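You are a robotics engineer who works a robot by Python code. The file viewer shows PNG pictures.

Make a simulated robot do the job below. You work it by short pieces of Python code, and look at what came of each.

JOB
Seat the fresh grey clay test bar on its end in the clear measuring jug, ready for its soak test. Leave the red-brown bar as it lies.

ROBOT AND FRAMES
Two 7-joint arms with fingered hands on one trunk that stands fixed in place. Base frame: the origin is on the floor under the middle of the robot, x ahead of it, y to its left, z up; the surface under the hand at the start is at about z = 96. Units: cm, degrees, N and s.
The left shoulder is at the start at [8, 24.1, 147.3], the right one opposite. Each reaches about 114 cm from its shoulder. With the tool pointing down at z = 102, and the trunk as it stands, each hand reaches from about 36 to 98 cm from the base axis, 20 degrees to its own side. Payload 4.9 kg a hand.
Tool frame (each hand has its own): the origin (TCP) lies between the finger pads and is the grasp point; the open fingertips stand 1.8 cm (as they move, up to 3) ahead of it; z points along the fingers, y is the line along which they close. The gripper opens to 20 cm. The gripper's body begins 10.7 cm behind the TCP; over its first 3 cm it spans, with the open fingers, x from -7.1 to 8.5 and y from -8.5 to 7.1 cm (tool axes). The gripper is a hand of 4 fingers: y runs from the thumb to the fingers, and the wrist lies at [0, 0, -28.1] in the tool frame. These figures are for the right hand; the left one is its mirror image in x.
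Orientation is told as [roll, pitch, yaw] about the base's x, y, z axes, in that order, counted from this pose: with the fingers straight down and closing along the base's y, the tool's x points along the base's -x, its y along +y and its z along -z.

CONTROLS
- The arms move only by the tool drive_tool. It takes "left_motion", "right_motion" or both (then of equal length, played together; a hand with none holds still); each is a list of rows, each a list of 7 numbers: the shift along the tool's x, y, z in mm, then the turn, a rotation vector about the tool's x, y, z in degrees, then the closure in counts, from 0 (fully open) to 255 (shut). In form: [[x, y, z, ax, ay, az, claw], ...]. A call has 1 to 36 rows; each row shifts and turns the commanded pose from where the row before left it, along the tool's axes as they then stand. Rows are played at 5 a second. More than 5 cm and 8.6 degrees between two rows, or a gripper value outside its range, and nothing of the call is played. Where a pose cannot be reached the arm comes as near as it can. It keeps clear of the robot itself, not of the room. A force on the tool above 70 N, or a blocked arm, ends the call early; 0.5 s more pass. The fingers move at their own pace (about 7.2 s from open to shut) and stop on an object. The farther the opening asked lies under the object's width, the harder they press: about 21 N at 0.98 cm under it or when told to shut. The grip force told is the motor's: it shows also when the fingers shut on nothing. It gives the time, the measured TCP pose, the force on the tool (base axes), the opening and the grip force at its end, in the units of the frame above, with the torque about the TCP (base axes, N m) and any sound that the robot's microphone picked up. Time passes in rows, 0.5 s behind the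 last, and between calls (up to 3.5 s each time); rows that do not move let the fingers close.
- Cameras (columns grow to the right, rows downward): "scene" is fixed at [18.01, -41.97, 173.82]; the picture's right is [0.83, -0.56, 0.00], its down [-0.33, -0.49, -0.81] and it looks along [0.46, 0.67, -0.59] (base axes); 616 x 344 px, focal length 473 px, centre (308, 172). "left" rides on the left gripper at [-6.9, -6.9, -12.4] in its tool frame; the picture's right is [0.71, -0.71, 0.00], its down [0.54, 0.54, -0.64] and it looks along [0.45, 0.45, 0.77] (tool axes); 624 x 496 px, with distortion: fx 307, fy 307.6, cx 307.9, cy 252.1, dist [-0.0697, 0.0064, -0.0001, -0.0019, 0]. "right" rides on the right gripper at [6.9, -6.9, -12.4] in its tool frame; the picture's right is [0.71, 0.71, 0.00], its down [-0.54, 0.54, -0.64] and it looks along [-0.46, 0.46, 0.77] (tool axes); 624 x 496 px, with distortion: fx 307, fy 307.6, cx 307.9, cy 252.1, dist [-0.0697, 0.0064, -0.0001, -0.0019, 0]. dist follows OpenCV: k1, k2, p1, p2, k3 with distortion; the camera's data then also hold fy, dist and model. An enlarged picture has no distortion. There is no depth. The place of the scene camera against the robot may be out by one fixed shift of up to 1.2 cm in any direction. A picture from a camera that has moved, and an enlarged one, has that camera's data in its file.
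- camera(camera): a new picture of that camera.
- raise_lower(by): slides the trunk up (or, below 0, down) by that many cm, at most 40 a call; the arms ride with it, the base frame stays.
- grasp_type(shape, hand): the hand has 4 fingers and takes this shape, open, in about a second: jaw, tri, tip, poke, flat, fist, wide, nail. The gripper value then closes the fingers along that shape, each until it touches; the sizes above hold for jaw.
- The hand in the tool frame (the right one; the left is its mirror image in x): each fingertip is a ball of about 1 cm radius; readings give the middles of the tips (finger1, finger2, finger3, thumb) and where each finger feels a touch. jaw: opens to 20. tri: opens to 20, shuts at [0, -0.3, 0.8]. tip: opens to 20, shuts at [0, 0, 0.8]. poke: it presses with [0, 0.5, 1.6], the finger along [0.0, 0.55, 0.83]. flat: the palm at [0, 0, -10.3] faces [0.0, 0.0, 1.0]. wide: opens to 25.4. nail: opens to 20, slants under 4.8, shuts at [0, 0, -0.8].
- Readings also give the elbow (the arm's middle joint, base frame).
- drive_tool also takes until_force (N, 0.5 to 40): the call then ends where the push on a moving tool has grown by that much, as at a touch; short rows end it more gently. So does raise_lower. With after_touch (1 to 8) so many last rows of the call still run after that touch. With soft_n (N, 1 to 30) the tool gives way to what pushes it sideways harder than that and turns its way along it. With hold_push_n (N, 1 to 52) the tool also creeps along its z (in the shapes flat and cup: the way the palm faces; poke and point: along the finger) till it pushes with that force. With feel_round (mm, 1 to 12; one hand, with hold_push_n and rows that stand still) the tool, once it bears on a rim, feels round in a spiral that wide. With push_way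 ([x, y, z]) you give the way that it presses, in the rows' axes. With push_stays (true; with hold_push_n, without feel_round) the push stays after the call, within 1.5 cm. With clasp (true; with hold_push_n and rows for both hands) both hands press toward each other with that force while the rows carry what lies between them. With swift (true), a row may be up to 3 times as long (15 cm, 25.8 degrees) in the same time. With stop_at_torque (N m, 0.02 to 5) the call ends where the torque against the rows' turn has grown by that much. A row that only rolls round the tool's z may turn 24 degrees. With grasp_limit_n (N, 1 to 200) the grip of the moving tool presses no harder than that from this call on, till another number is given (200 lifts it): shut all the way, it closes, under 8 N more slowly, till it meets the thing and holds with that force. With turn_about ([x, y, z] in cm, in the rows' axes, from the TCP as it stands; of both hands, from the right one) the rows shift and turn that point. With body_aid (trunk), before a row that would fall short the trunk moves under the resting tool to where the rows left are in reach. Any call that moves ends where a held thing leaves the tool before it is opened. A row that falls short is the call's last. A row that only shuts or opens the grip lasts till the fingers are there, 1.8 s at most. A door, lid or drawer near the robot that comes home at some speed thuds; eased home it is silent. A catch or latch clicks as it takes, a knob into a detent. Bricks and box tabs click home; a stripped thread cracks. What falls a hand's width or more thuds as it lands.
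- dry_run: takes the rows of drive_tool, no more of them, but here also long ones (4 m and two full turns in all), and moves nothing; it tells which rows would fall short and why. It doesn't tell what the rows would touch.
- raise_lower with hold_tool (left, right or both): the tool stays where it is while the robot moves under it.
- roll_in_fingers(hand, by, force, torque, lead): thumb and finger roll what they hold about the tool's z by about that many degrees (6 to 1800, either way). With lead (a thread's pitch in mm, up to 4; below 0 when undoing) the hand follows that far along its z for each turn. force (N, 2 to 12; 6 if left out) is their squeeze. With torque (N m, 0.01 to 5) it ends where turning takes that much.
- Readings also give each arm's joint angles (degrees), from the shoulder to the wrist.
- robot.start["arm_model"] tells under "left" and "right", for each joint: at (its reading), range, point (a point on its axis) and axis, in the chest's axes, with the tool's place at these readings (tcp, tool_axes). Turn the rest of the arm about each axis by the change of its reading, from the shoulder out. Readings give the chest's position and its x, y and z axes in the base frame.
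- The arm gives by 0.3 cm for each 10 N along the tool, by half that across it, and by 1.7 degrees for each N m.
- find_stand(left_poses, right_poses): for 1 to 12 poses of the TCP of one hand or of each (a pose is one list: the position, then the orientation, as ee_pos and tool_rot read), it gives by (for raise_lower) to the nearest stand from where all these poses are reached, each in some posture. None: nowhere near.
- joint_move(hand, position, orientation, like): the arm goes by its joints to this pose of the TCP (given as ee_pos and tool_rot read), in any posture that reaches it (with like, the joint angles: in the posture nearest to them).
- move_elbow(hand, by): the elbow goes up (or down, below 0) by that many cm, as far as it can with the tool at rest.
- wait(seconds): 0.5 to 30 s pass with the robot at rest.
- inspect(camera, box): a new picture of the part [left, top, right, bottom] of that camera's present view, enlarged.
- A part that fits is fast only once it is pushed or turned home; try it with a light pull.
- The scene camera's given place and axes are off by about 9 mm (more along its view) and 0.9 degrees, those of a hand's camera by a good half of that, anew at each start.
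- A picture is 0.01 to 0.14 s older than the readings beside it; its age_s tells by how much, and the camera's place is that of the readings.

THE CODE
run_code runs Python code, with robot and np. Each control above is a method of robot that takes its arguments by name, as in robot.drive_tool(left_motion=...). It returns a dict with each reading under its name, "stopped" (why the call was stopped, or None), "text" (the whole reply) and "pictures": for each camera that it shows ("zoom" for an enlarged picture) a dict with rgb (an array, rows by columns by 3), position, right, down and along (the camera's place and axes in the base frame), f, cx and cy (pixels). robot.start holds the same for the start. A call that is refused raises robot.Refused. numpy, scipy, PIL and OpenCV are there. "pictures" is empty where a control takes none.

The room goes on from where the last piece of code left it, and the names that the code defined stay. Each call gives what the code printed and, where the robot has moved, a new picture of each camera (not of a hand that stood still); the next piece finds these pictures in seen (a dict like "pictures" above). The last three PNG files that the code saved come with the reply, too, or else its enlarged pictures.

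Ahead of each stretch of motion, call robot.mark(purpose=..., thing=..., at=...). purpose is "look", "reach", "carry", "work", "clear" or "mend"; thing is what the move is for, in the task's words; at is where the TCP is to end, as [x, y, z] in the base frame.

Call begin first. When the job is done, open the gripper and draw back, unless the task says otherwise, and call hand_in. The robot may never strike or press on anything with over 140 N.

Request:
begin()

```text
The code runs in /workdir/runs/start0.
time: 0.0
left_ee_pos: [36.48, 66.26, 139.92]
left_tool_rot: [0.0, 0.0, 0.1]
left_force: [-0.3, 0.5, 0.0]
left_torque: [0.04, -0.01, -0.07]
left_grip_width: 19.96
left_grasp_force: 0.1
left_shape: jaw
left_fingertips: [[-10.94, 0.02, 0.84], [0.0, 10.96, 0.75], [11.0, 0.05, 0.74], [0.03, -10.96, 0.86]]
left_joint angles: [-0.4, 107.7, 74.8, 112.8, -112.1, -96.6, -26.1]
left_elbow: [50.41, 27.59, 162.18]
right_ee_pos: [64.26, -4.57, 140.39]
right_tool_rot: [-0.1, 0.0, 0.0]
right_force: [-1.1, 0.0, -0.2]
right_torque: [-0.01, 0.01, 0.01]
right_grip_width: 19.97
right_grasp_force: 0.1
right_shape: jaw
right_fingertips: [[10.91, 0.0, 0.81], [0.03, 10.91, 0.79], [-10.83, 0.09, 0.78], [-0.03, -10.99, 0.77]]
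right_joint angles: [25.0, 91.9, -64.1, 98.4, 95.9, -115.3, -14.9]
right_elbow: [50.15, -39.55, 150.72]
trunk travel left (down, up): [-49.1, 34.9]
chest position: [0.73, 0.12, 147.5]
chest axes: [[1.0, 0.0, -0.0049], [0.0, 1.0, -0.0009], [0.0049, 0.0009, 1.0]]
at 0 s; pictures: scene, right, left
```

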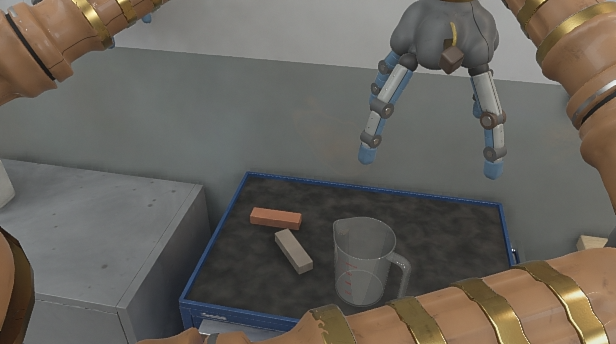

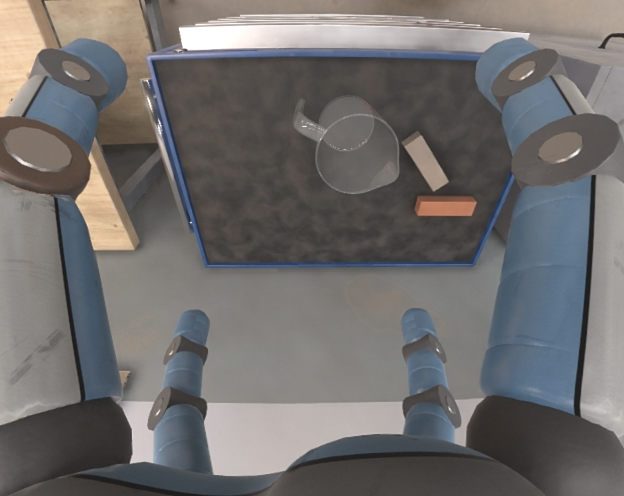

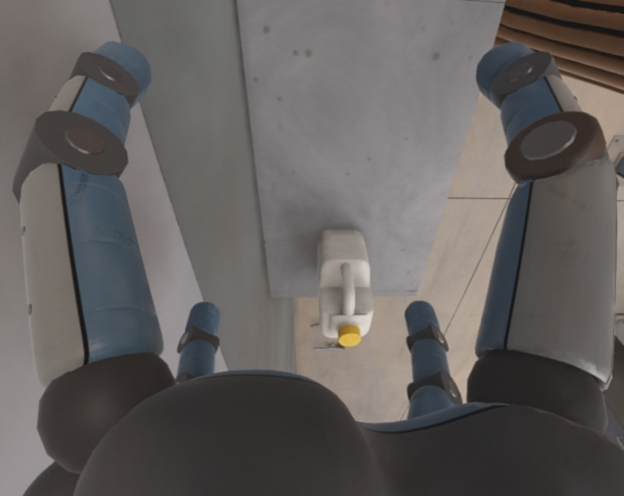

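```python
import json
from PIL import Image
s=robot.start
print(s.keys())
for k,p in s['pictures'].items():
    print(k,{a:b for a,b in p.items() if a!='rgb'})
print(json.dumps(s['arm_model']))
z1=robot.inspect(camera='scene',box=[230,180,430,320])
z2=robot.inspect(camera='right',box=[280,80,490,240])
for n,z in (('z1',z1),('z2',z2)):
    p=z['pictures']['zoom'];print({a:b for a,b in p.items() if a!='rgb'},p['rgb'].shape)
    Image.fromarray(p['rgb']).save(n+'.png')
```

```text
dict_keys(['stopped', 'text', 'time', 'left_ee_pos', 'left_tool_rot', 'left_force', 'left_torque', 'left_grip_width', 'left_grasp_force', 'left_shape', 'left_fingertips', 'left_joint angles', 'left_elbow', 'right_ee_pos', 'right_tool_rot', 'right_force', 'right_torque', 'right_grip_width', 'right_grasp_force', 'right_shape', 'right_fingertips', 'right_joint angles', 'right_elbow', 'trunk travel left (down, up)', 'chest position', 'chest axes', 'pictures', 'arm_model'])
scene {'position': array([ 18.01, -41.97, 173.82]), 'right': array([ 0.8254, -0.5646,  0.    ]), 'down': array([-0.333 , -0.4869, -0.8075]), 'along': array([ 0.4559,  0.6665, -0.5899]), 'f': 472.6, 'cx': 308.0, 'cy': 172.0, 'age_s': 0.076}
right {'position': array([ 57.28, -11.44, 152.99]), 'right': array([-7.069e-01,  7.074e-01, -6.000e-04]), 'down': array([0.5425, 0.5426, 0.6414]), 'along': array([ 0.4539,  0.4531, -0.7673]), 'f': 307.0, 'cx': 307.9, 'cy': 252.1, 'fy': 307.6, 'dist': array([-0.0697,  0.0064, -0.0001, -0.0019,  0.    ]), 'model': 'radial', 'age_s': 0.098}
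left {'position': array([ 43.43,  59.38, 152.28]), 'right': array([-7.077e-01, -7.065e-01, -3.000e-04]), 'down': array([-0.5421,  0.5425,  0.6418]), 'along': array([-0.4533,  0.4544, -0.767 ]), 'f': 307.0, 'cx': 307.9, 'cy': 252.1, 'fy': 307.6, 'dist': array([-0.0697,  0.0064, -0.0001, -0.0019,  0.    ]), 'model': 'radial', 'age_s': 0.078}
{"left": {"at": [-0.37, 107.72, 74.76, 112.84, -112.13, -96.56, -26.11], "range": [[-107.0, 107.0], [-66.0, 124.0], [-147.0, 147.0], [2.0, 147.0], [-164.0, 164.0], [-115.0, 115.0], [-172.0, 172.0]], "point": [[7.22, 23.94, 11.1], [7.28, 23.95, 0.07], [20.04, 23.87, 4.22], [49.5, 27.66, 14.93], [47.22, 40.97, 17.98], [34.91, 66.01, 21.11], [34.98, 66.02, 14.11]], "axis": [[-0.0049, -0.0009, 1.0], [-0.0064, -1.0, -0.001], [-0.951, 0.0064, -0.309], [-0.2998, -0.2618, 0.9174], [0.4383, -0.8919, -0.1113], [0.8979, 0.4402, 0.0084], [-0.0088, -0.0011, 1.0]], "slides": [false, false, false, false, false, false, false], "tcp": [35.16, 66.04, -6.96], "tool_axes": [[-1.0, 0.0, -0.0088], [0.0, 1.0, 0.0011], [0.0088, 0.0011, -1.0]]}, "right": {"at": [24.98, 91.92, -64.05, 98.43, 95.93, -115.28, -14.85], "range": [[-107.0, 107.0], [-66.0, 124.0], [-147.0, 147.0], [2.0, 147.0], [-164.0, 164.0], [-115.0, 115.0], [-172.0, 172.0]], "point": [[7.22, -24.24, 11.06], [7.28, -24.23, 0.03], [19.43, -29.9, 0.53], [49.29, -39.71, 3.53], [56.23, -29.4, 9.62], [62.62, -4.87, 21.68], [62.68, -4.87, 14.68]], "axis": [[0.0049, 0.0009, -1.0], [-0.4224, -0.9064, -0.0029], [0.9057, -0.4222, 0.0375], [-0.2165, -0.3847, 0.8973], [0.2277, 0.8738, 0.4296], [0.9667, -0.256, 0.0083], [0.0088, 0.0005, -1.0]], "slides": [false, false, false, false, false, false, false], "tcp": [62.87, -4.86, -6.39], "tool_axes": [[-1.0, -0.0004, -0.0088], [-0.0004, 1.0, 0.0005], [0.0088, 0.0005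, -1.0]]}}
{'position': array([ 18.01, -41.97, 173.82]), 'right': array([ 0.8254, -0.5646,  0.    ]), 'down': array([-0.333 , -0.4869, -0.8075]), 'along': array([ 0.4559,  0.6665, -0.5899]), 'f': 1161.2, 'cx': 253.9, 'cy': -19.7, 'age_s': 0.076} (344, 616, 3)
{'position': array([ 57.28, -11.44, 152.99]), 'right': array([-7.069e-01,  7.074e-01, -6.000e-04]), 'down': array([0.5425, 0.5426, 0.6414]), 'along': array([ 0.4539,  0.4531, -0.7673]), 'f': 868.7, 'cx': 80.0, 'cy': 521.2, 'age_s': 0.098} (497, 624, 3)
at 0 s; pictures: z1.png, z2.png
```

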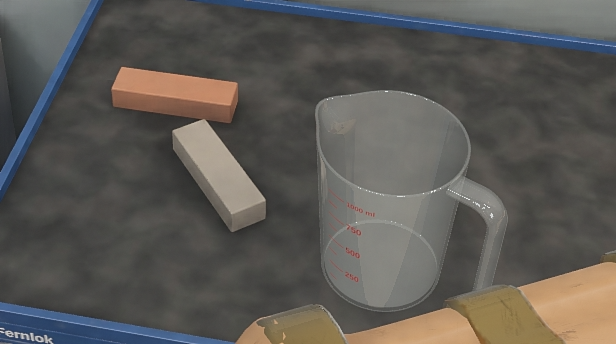

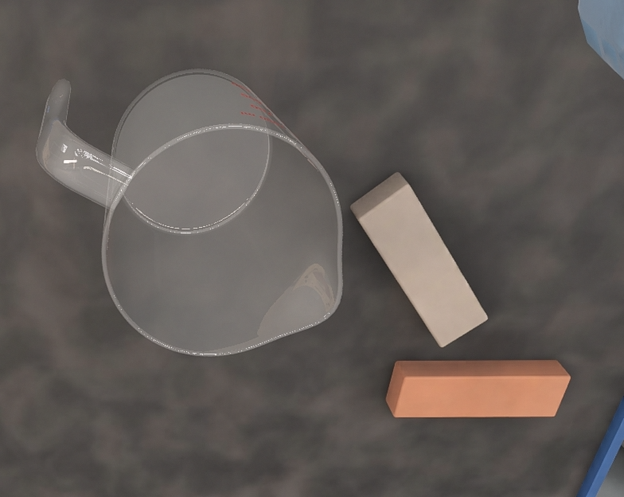

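```python
def zoom(cam,box,name,scale=1):
    p=robot.inspect(camera=cam,box=box)['pictures']['zoom']
    im=Image.fromarray(p['rgb'])
    if scale!=1: im=im.resize((im.width*scale,im.height*scale),Image.LANCZOS)
    im.save(name+'.png');return p
a=zoom('scene',[240,202,344,278],'a',2)
b=zoom('right',[390,125,494,225],'b',2)
c=zoom('scene',[310,210,430,312],'c',2)
for p in (a,b,c):print({k:v for k,v in p.items() if k!='rgb'},p['rgb'].shape)
```

```text
{'position': array([ 18.01, -41.97, 173.82]), 'right': array([ 0.8254, -0.5646,  0.    ]), 'down': array([-0.333 , -0.4869, -0.8075]), 'along': array([ 0.4559,  0.6665, -0.5899]), 'f': 2139.0, 'cx': 380.4, 'cy': -135.8, 'age_s': 0.076} (344, 616, 3)
{'position': array([ 57.28, -11.44, 152.99]), 'right': array([-7.069e-01,  7.074e-01, -6.000e-04]), 'down': array([0.5425, 0.5426, 0.6414]), 'along': array([ 0.4539,  0.4531, -0.7673]), 'f': 1451.3, 'cx': -342.9, 'cy': 625.1, 'age_s': 0.098} (497, 624, 3)
{'position': array([ 18.01, -41.97, 173.82]), 'right': array([ 0.8254, -0.5646,  0.    ]), 'down': array([-0.333 , -0.4869, -0.8075]), 'along': array([ 0.4559,  0.6665, -0.5899]), 'f': 1593.8, 'cx': 98.9, 'cy': -128.2, 'age_s': 0.076} (344, 616, 3)
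at 0 s; pictures: a.png, b.png, c.png
```

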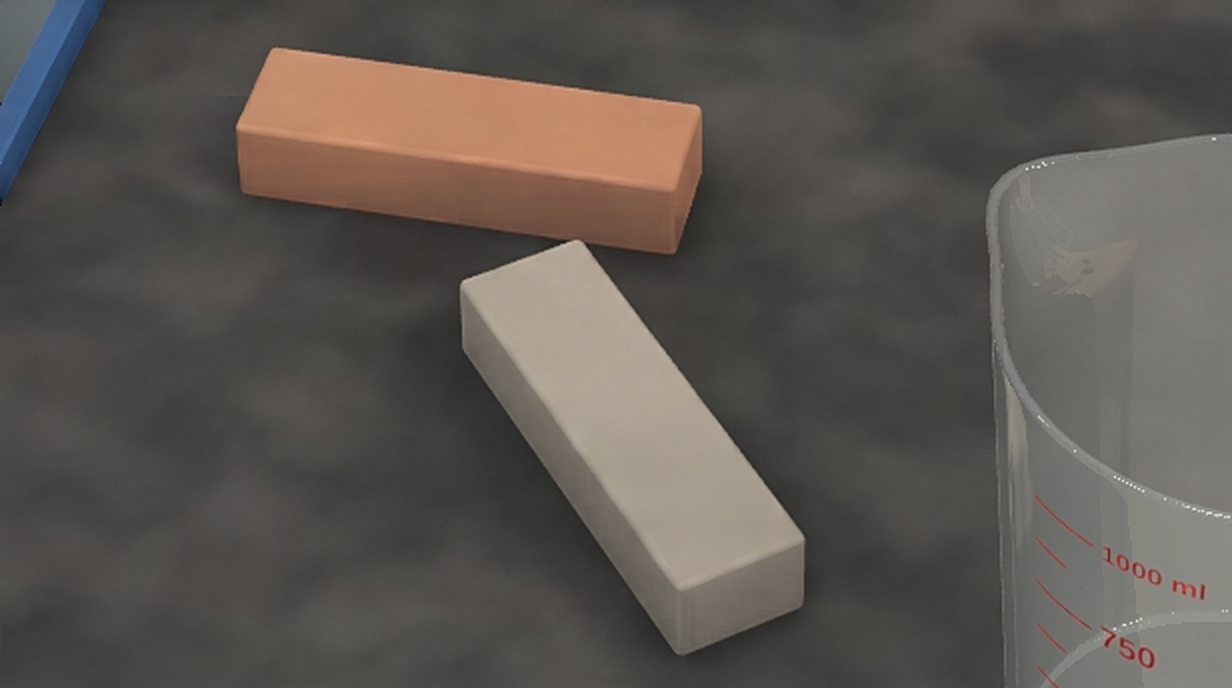

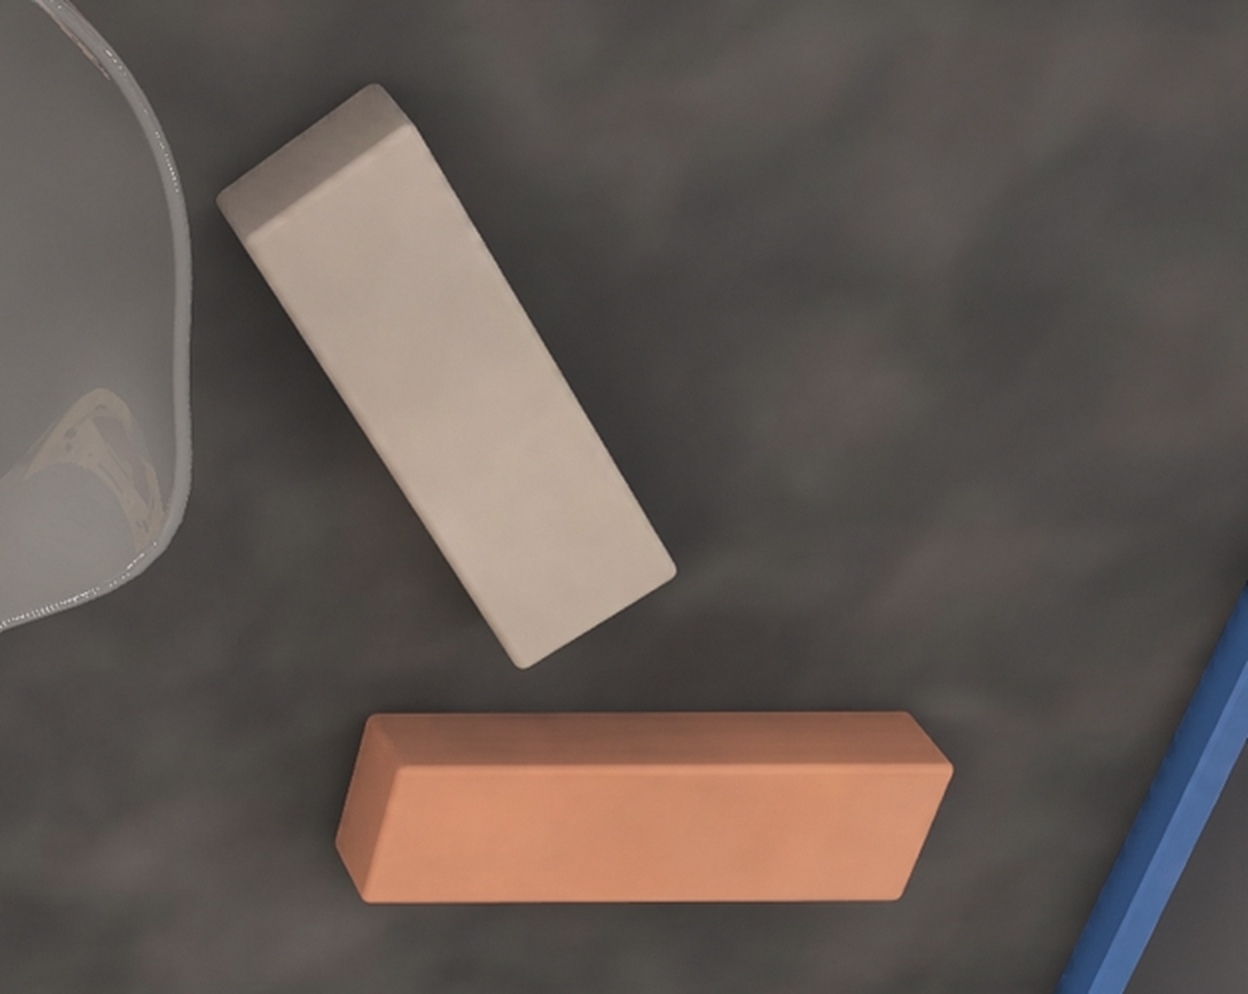

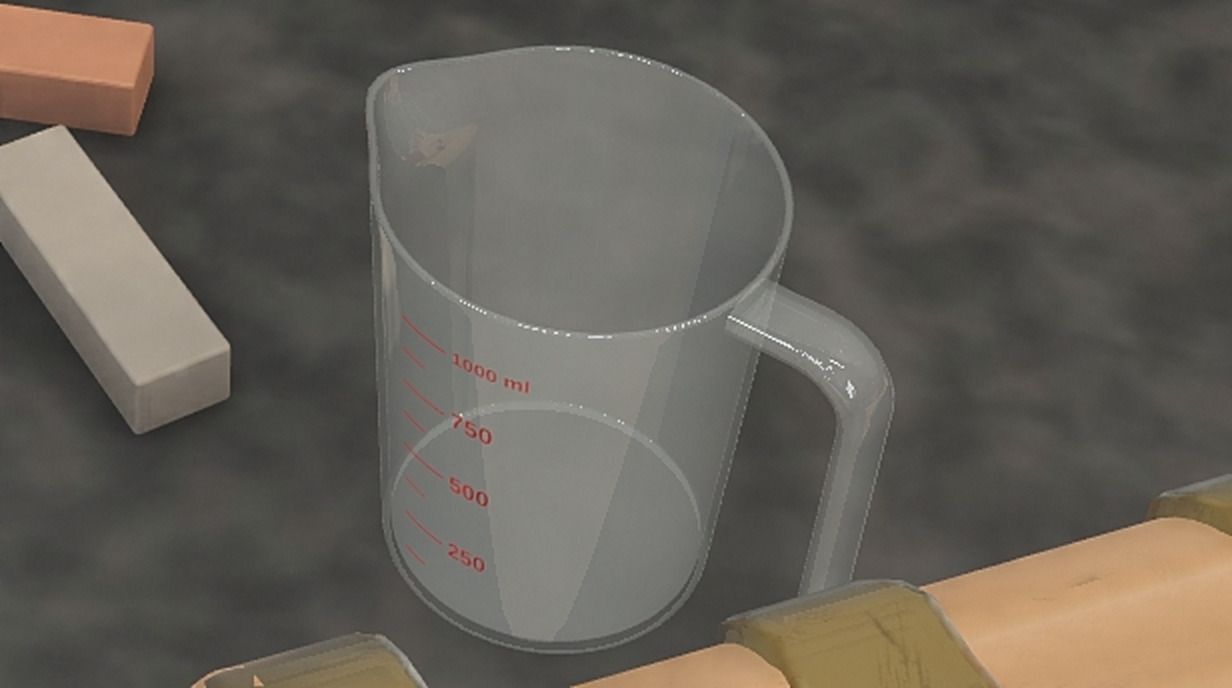

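```python
def ray(p,uv,sc=1):
    u,v=(np.array(uv,float)+.5)/sc-.5
    d=p['along']+p['right']*(u-p['cx'])/p['f']+p['down']*(v-p['cy'])/p.get('fy',p['f'])
    return np.array(p['position']),d/np.linalg.norm(d)
def tri(r1,r2):
    A=np.array([r1[1],-r2[1]]).T;t=np.linalg.lstsq(A,r2[0]-r1[0],rcond=None)[0]
    p=r1[0]+t[0]*r1[1];q=r2[0]+t[1]*r2[1];return (p+q)/2,q-p
def onz(r,z): return r[0]+r[1]*(z-r[0][2])/r[1][2]
np.set_printoptions(precision=2,suppress=True)
pairs={'g_nl':((680,590),(413,122)),'g_nr':((805,538),(247,243)),'g_fr':((580,238),(522,670)),'g_fl':((460,283),(679,572)),
'gb_nl':((680,657),(377,81)),'gb_nr':((803,606),(215,199)),
'r1':((676,191),(398,767)),'r2':((236,126),(954,767)),'r3':((273,46),(901,901)),'r4':((702,104),(364,903)),'rb1':((676,254),(370,714)),'rb2':((241,192),(908,711))}
for k,(u,v) in pairs.items():
    P,e=tri(ray(a,u,2),ray(b,v,2));print(k,P,e)
d=zoom('right',[285,88,415,200],'d',2)
e=zoom('right',[130,0,550,290],'e',2)
f=zoom('scene',[160,150,540,344],'f',2)
```

```text
g_nl [55.87 16.52 97.57] [ 0.15 -0.29 -0.15]
g_nr [59.37 16.37 97.37] [ 0.16 -0.29 -0.14]
g_fr [60.43 28.25 97.51] [ 0.07 -0.17 -0.12]
g_fl [56.93 28.46 97.61] [ 0.07 -0.18 -0.13]
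gb_nl [55.87 16.55 95.19] [ 0.17 -0.32 -0.16]
gb_nr [59.4  16.42 94.9 ] [ 0.19 -0.35 -0.16]
r1 [63.6  28.57 97.31] [ 0.06 -0.13 -0.09]
r2 [54.99 36.8  97.82] [ 0.06 -0.18 -0.16]
r3 [57.41 39.19 97.84] [ 0.03 -0.09 -0.09]
r4 [66.05 31.03 97.38] [ 0.04 -0.09 -0.06]
rb1 [63.56 28.53 95.08] [ 0.07 -0.15 -0.1 ]
rb2 [54.97 36.79 95.45] [ 0.07 -0.22 -0.19]
at 0 s; pictures: d.png, e.png, f.png
```

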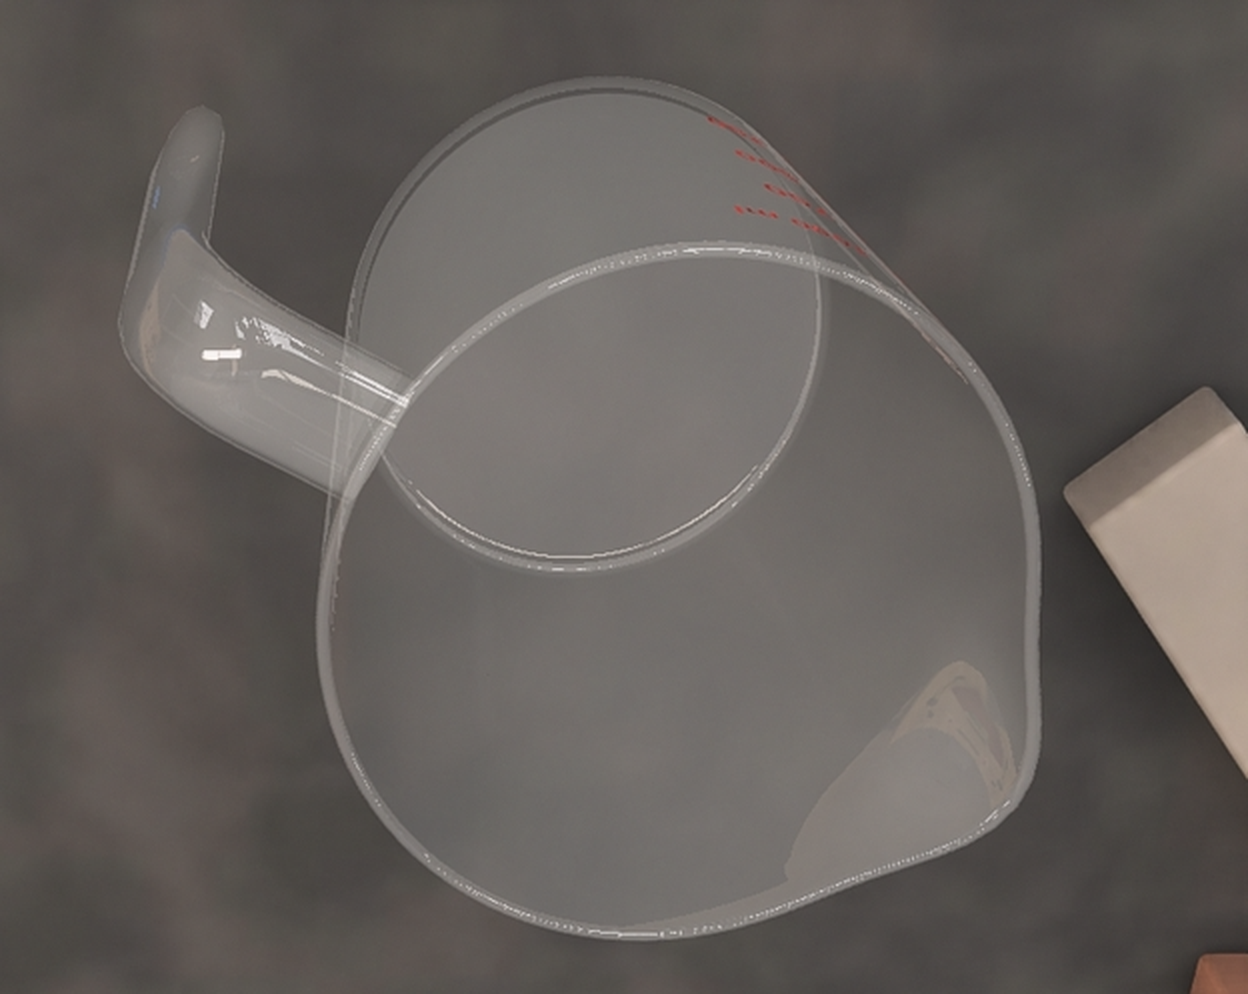

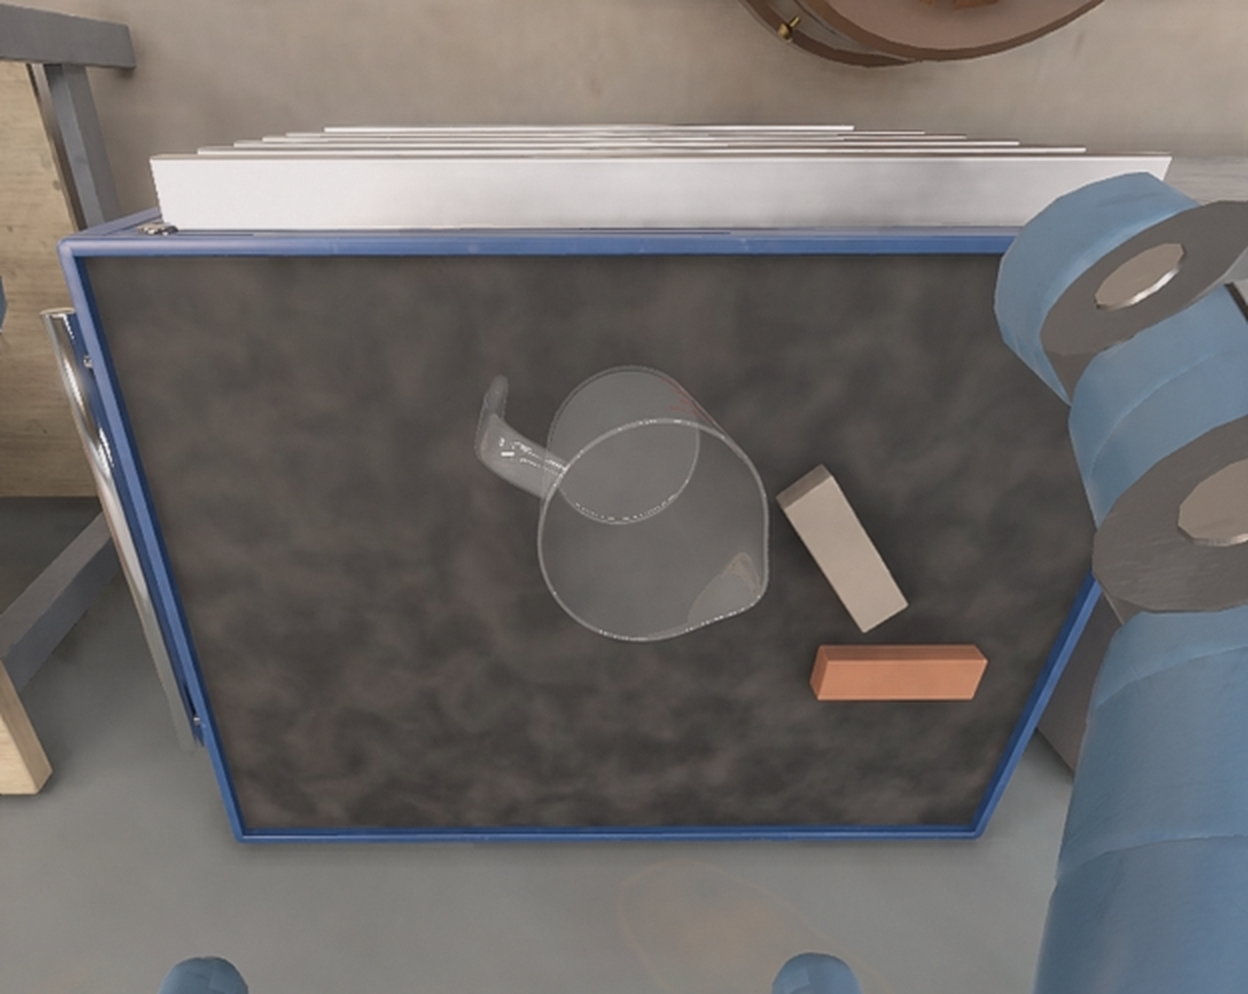

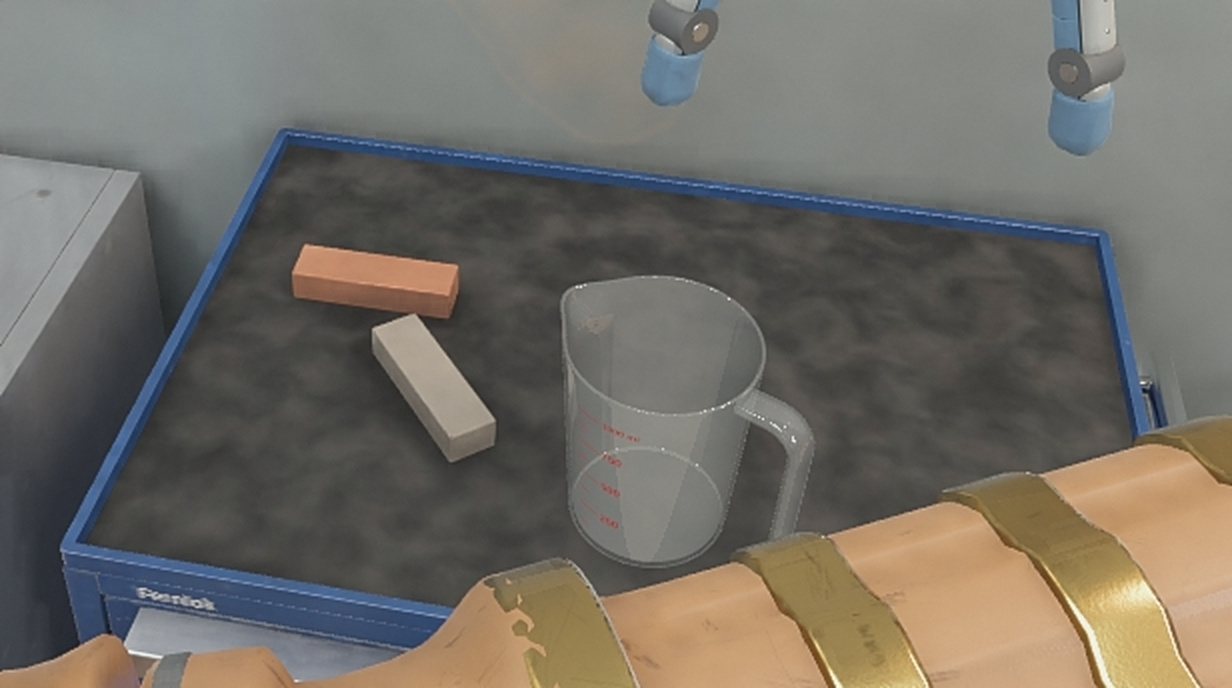

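```python
from scipy.optimize import least_squares
rim_d=[(323,640),(345,510),(420,385),(550,287),(715,247),(850,275),(960,360),(1025,480),(352,765),(430,860),(530,918),(630,934)]
rim_c=[(435,286),(520,325),(610,336),(700,322),(770,270),(790,205),(750,120),(680,72),(590,48),(385,225)]
bot_d=[(600,77),(450,133),(375,230),(350,330),(410,505),(565,578),(700,540),(800,425),(829,300),(740,115)]
bot_c=[(383,520),(410,590),(480,640),(560,655),(640,635),(695,580)]
def fit(sets,x0):
    def res(x):
        o=[]
        for p,pts in sets:
            for uv in pts:
                P=onz(ray(p,uv,2),x[2]);o.append(np.hypot(P[0]-x[0],P[1]-x[1])-x[3])
        return o
    r=least_squares(res,x0);return r.x,np.std(r.fun)
print(fit([(d,rim_d),(c,rim_c)],[62,3,110,6]))
print(fit([(d,bot_d),(c,bot_c)],[62,3,96,5]))
print('spout',tri(ray(d,(1010,805),2),ray(c,(385,75),2)))
print('handle',tri(ray(d,(220,354),2),ray(c,(850,388),2)))
print('corners',tri(ray(e,(980,838),2),ray(f,(282,129),2)),tri(ray(e,(240,840),2),ray(f,(1108,232),2)))
print(onz(ray(e,(60,243),2),96.5),onz(ray(f,(62,548),2),96.5))
print(onz(ray(f,(140,173),2),96.5))
```

```text
(array([ 64.86,   6.63, 109.42,   6.02]), np.float64(0.15560453832051516))
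(array([64.67,  6.39, 95.15,  5.11]), np.float64(0.22504719880856727))
spout (array([ 62.76,  13.43, 109.65]), array([-0.09,  0.17,  0.09]))
handle (array([ 67.95,  -1.49, 106.4 ]), array([-0.08,  0.11,  0.  ]))
corners (array([63.88, 55.18, 96.54]), array([ 0.  , -0.01, -0.02])) (array([115.1 ,   8.49,  93.21]), array([-0.35,  0.27, -0.25]))
[ 79.93 -25.49  96.5 ] [31.37 23.74 96.5 ]
[51.29 56.37 96.5 ]
at 0 s; pictures: none, as the robot has not moved
```

```python
from scipy.spatial.transform import Rotation as Ro
R0=np.diag([-1.,1,-1])
def Rm(rpy): return Ro.from_euler('xyz',rpy,degrees=True).as_matrix()@R0
def cnt(w): return float(np.clip(255*(1-w/20),0,255))
def mkrows(p0,Ra,poses):
    rows=[];p=np.array(p0,float);R=Ra
    for q,Rq,cl in poses:
        q=np.array(q,float)
        rows.append([*map(float,R.T@(q-p)*10),*map(float,Ro.from_matrix(R.T@Rq).as_rotvec(degrees=True)),int(round(cl))]);p=q;R=Rq
    return rows
def ss(t): t=np.clip(t,0,1);return t*t*(3-2*t)
def show(r):
    print({k:v for k,v in r.items() if (k.startswith('right') or k in('stopped','time','sound'))})
p0=np.array(s['right_ee_pos']);Ra=Rm(s['right_tool_rot'])
pre=np.array([58.3,27.0,108.0]);N=28;poses=[]
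for i in range(1,N+1):
    t=i/N
    q=p0+(pre-p0)*np.array([ss(t/.85),ss(t/.85),ss(t)**1.3])
    poses.append((q,Rm([0,0,85*ss(t/.8)]),cnt(6.0)))
rows=mkrows(p0,Ra,poses)
print(np.array([p[0] for p in poses]))
print(robot.dry_run(right_motion=rows)['text'])
more=[(pre,Rm([0,0,85]),180),([58.5,27,97.5],Rm([0,0,85]),180),([57.5,15.3,107.5],Rm([0,0,70]),180),([57.5,15.3,124],Rm([0,0,70]),180),([64.8,6.5,124],Rm([0,0,17]),180),([64.8,6.5,107],Rm([0,0,17]),180)]
print(robot.dry_run(right_motion=mkrows(p0,Ra,more))['text'])
g=zoom('scene',[340,0,530,190],'g',2)
```

```text
[[ 64.23  -4.41 140.37]
 [ 64.14  -3.94 140.26]
 [ 64.    -3.19 140.02]
 [ 63.81  -2.19 139.64]
 [ 63.58  -0.98 139.09]
 [ 63.31   0.44 138.38]
 [ 63.02   2.02 137.49]
 [ 62.69   3.73 136.44]
 [ 62.35   5.56 135.23]
 [ 61.99   7.47 133.87]
 [ 61.62   9.43 132.37]
 [ 61.24  11.41 130.75]
 [ 60.87  13.4  129.03]
 [ 60.5   15.35 127.24]
 [ 60.14  17.24 125.38]
 [ 59.8   19.05 123.49]
 [ 59.48  20.74 121.58]
 [ 59.19  22.29 119.7 ]
 [ 58.93  23.67 117.86]
 [ 58.71  24.84 116.09]
 [ 58.53  25.79 114.42]
 [ 58.4   26.49 112.88]
 [ 58.32  26.9  111.5 ]
 [ 58.3   27.   110.31]
 [ 58.3   27.   109.34]
 [ 58.3   27.   108.61]
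 [ 58.3   27.   108.16]
 [ 58.3   27.   108.  ]]
every row is in reach
right fingertips at the last pose, as now bent (base frame): [[57.1, 16.0, 107.2], [47.2, 27.8, 107.2], [59.0, 37.8, 107.2], [69.0, 25.9, 107.2]]
every row is in reach
right fingertips at the last pose, as now bent (base frame): [[54.2, 3.2, 106.2], [61.4, 16.8, 106.2], [75.0, 9.6, 106.2], [67.8, -4.1, 106.2]]
at 0 s; pictures: scene, g.png
```

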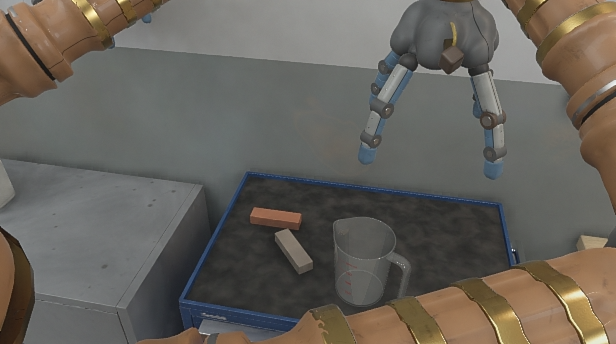

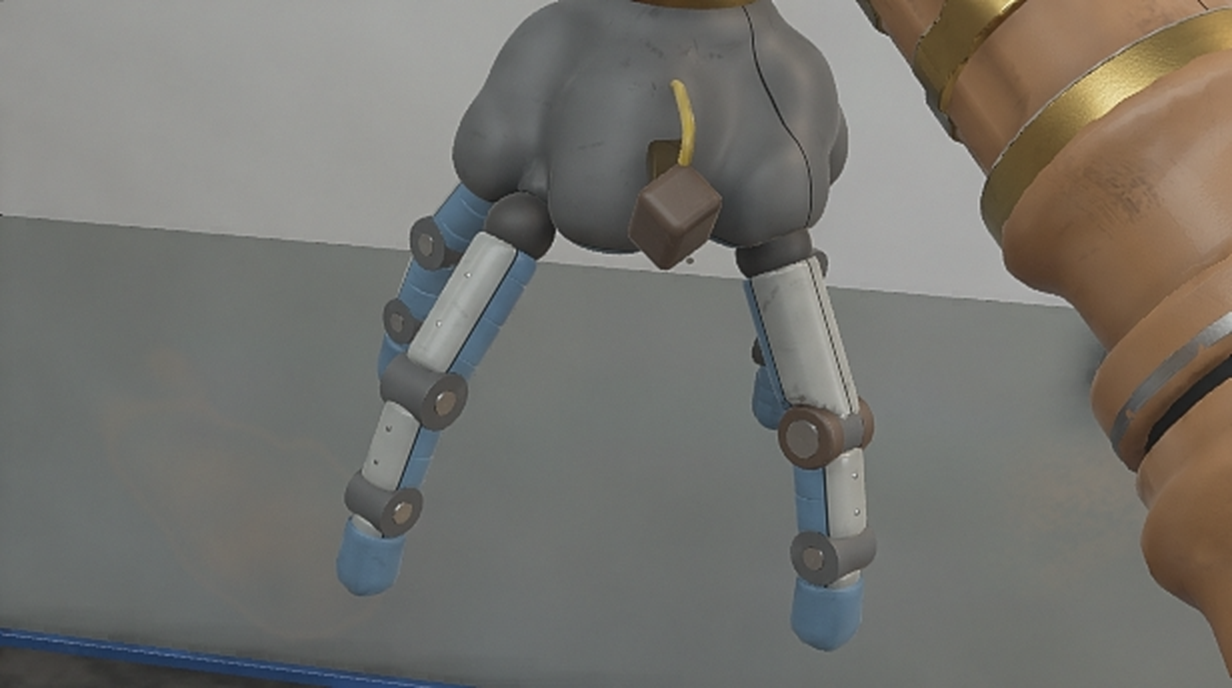

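```python
start_right=robot.camera(camera='right')['pictures']['right']
robot.mark(purpose='reach',thing='grey clay test bar',at=[58.5,27.0,97.5])
r=robot.grasp_type(shape='tip',hand='right');show(r)
r=robot.drive_tool(right_motion=rows);show(r);print(r['text'])
```

```text
{'stopped': None, 'time': 0.9, 'right_ee_pos': [64.22, -4.55, 140.42], 'right_tool_rot': [-0.1, 0.0, 0.0], 'right_force': [-0.2, 0.1, 0.7], 'right_torque': [0.02, 0.02, 0.01], 'right_grip_width': 19.97, 'right_grasp_force': 0.0, 'right_shape': 'tip', 'right_fingertips': [[14.32, 0.06, -1.07], [0.03, 10.91, 0.79], [-14.31, -0.08, -1.09], [-0.03, -10.99, 0.77]], 'right_joint angles': [24.9, 92.0, -64.1, 98.4, 96.0, -115.4, -14.8], 'right_elbow': [50.26, -39.38, 150.78]}
{'stopped': None, 'time': 7.5, 'right_ee_pos': [58.03, 27.0, 107.93], 'right_tool_rot': [0.3, 0.0, 85.0], 'right_force': [-0.1, -0.2, -0.8], 'right_torque': [0.01, 0.0, 0.02], 'right_grip_width': 6.02, 'right_grasp_force': 0.1, 'right_shape': 'tip', 'right_fingertips': [[14.59, -0.03, -1.31], [0.04, 4.01, 0.8], [-14.61, 0.0, -1.33], [-0.02, -3.93, 0.83]], 'right_joint angles': [-7.5, 82.0, -94.1, 78.9, 82.9, -84.3, -88.0], 'right_elbow': [51.09, -14.09, 141.02], "right joints allow a turn about the tool's z of": [260.0, -80.0]}
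time: 7.5
left_ee_pos: [36.49, 66.26, 139.89]
left_tool_rot: [-0.1, 0.0, 0.1]
left_force: [0.2, -0.1, -0.9]
left_torque: [0.0, 0.01, -0.01]
left_grip_width: 19.96
left_grasp_force: 0.0
left_shape: jaw
left_fingertips: [[-10.94, 0.02, 0.84], [0.0, 10.96, 0.75], [11.0, 0.05, 0.74], [0.03, -10.96, 0.86]]
left_joint angles: [-0.6, 107.6, 74.6, 113.1, -112.2, -96.6, -26.1]
left_elbow: [50.14, 27.47, 162.02]
right_ee_pos: [58.03, 27.0, 107.93]
right_tool_rot: [0.3, 0.0, 85.0]
right_force: [-0.1, -0.2, -0.8]
right_torque: [0.01, 0.0, 0.02]
right_grip_width: 6.02
right_grasp_force: 0.1
right_shape: tip
right_fingertips: [[14.59, -0.03, -1.31], [0.04, 4.01, 0.8], [-14.61, 0.0, -1.33], [-0.02, -3.93, 0.83]]
right_joint angles: [-7.5, 82.0, -94.1, 78.9, 82.9, -84.3, -88.0]
right_elbow: [51.09, -14.09, 141.02]
right joints allow a turn about the tool's z of: [260.0, -80.0]
trunk travel left (down, up): [-49.1, 34.9]
chest position: [0.63, 0.42, 147.34]
chest axes: [[1.0, 0.0, -0.0048], [0.0, 1.0, -0.0024], [0.0048, 0.0024, 1.0]]
at 8 s; pictures: scene, right
```

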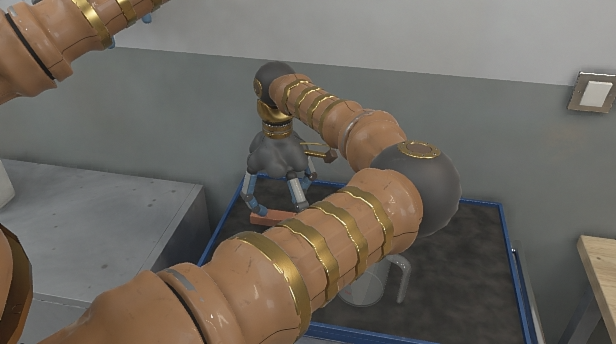

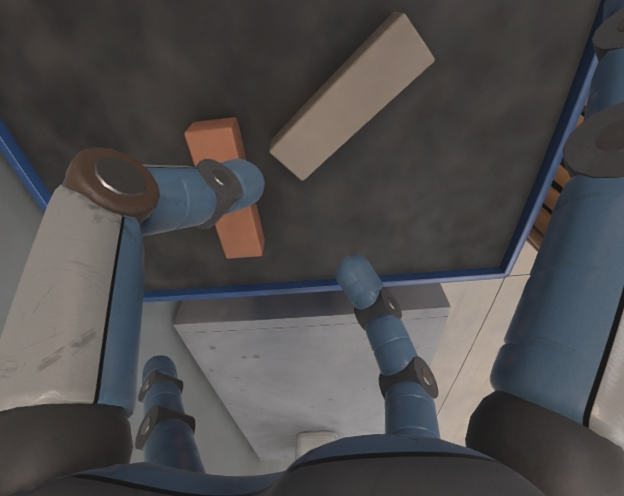

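```python
r_pre=r
h1=zoom('right',[240,0,470,190],'h1',2)
h2=zoom('right',[40,90,460,470],'h2',2)
h3=zoom('scene',[225,120,355,235],'h3',2)
for p in (h1,h2,h3):print({k:v for k,v in p.items() if k!='rgb'},p['rgb'].shape)
```

```text
{'position': array([ 64.27,  19.42, 120.52]), 'right': array([-0.76, -0.65,  0.  ]), 'down': array([-0.49,  0.58,  0.65]), 'along': array([-0.42,  0.49, -0.76]), 'f': 731.2, 'cx': 187.8, 'cy': 644.9, 'age_s': 0.074} (497, 624, 3)
{'position': array([ 64.27,  19.42, 120.52]), 'right': array([-0.76, -0.65,  0.  ]), 'down': array([-0.49,  0.58,  0.65]), 'along': array([-0.42,  0.49, -0.76]), 'f': 369.8, 'cx': 390.7, 'cy': 209.5, 'age_s': 0.074} (497, 624, 3)
{'position': array([ 18.01, -41.97, 173.82]), 'right': array([ 0.83, -0.56,  0.  ]), 'down': array([-0.33, -0.49, -0.81]), 'along': array([ 0.46,  0.67, -0.59]), 'f': 1413.6, 'cx': 361.8, 'cy': 155.5, 'age_s': 0.086} (344, 616, 3)
at 8 s; pictures: h1.png, h2.png, h3.png
```

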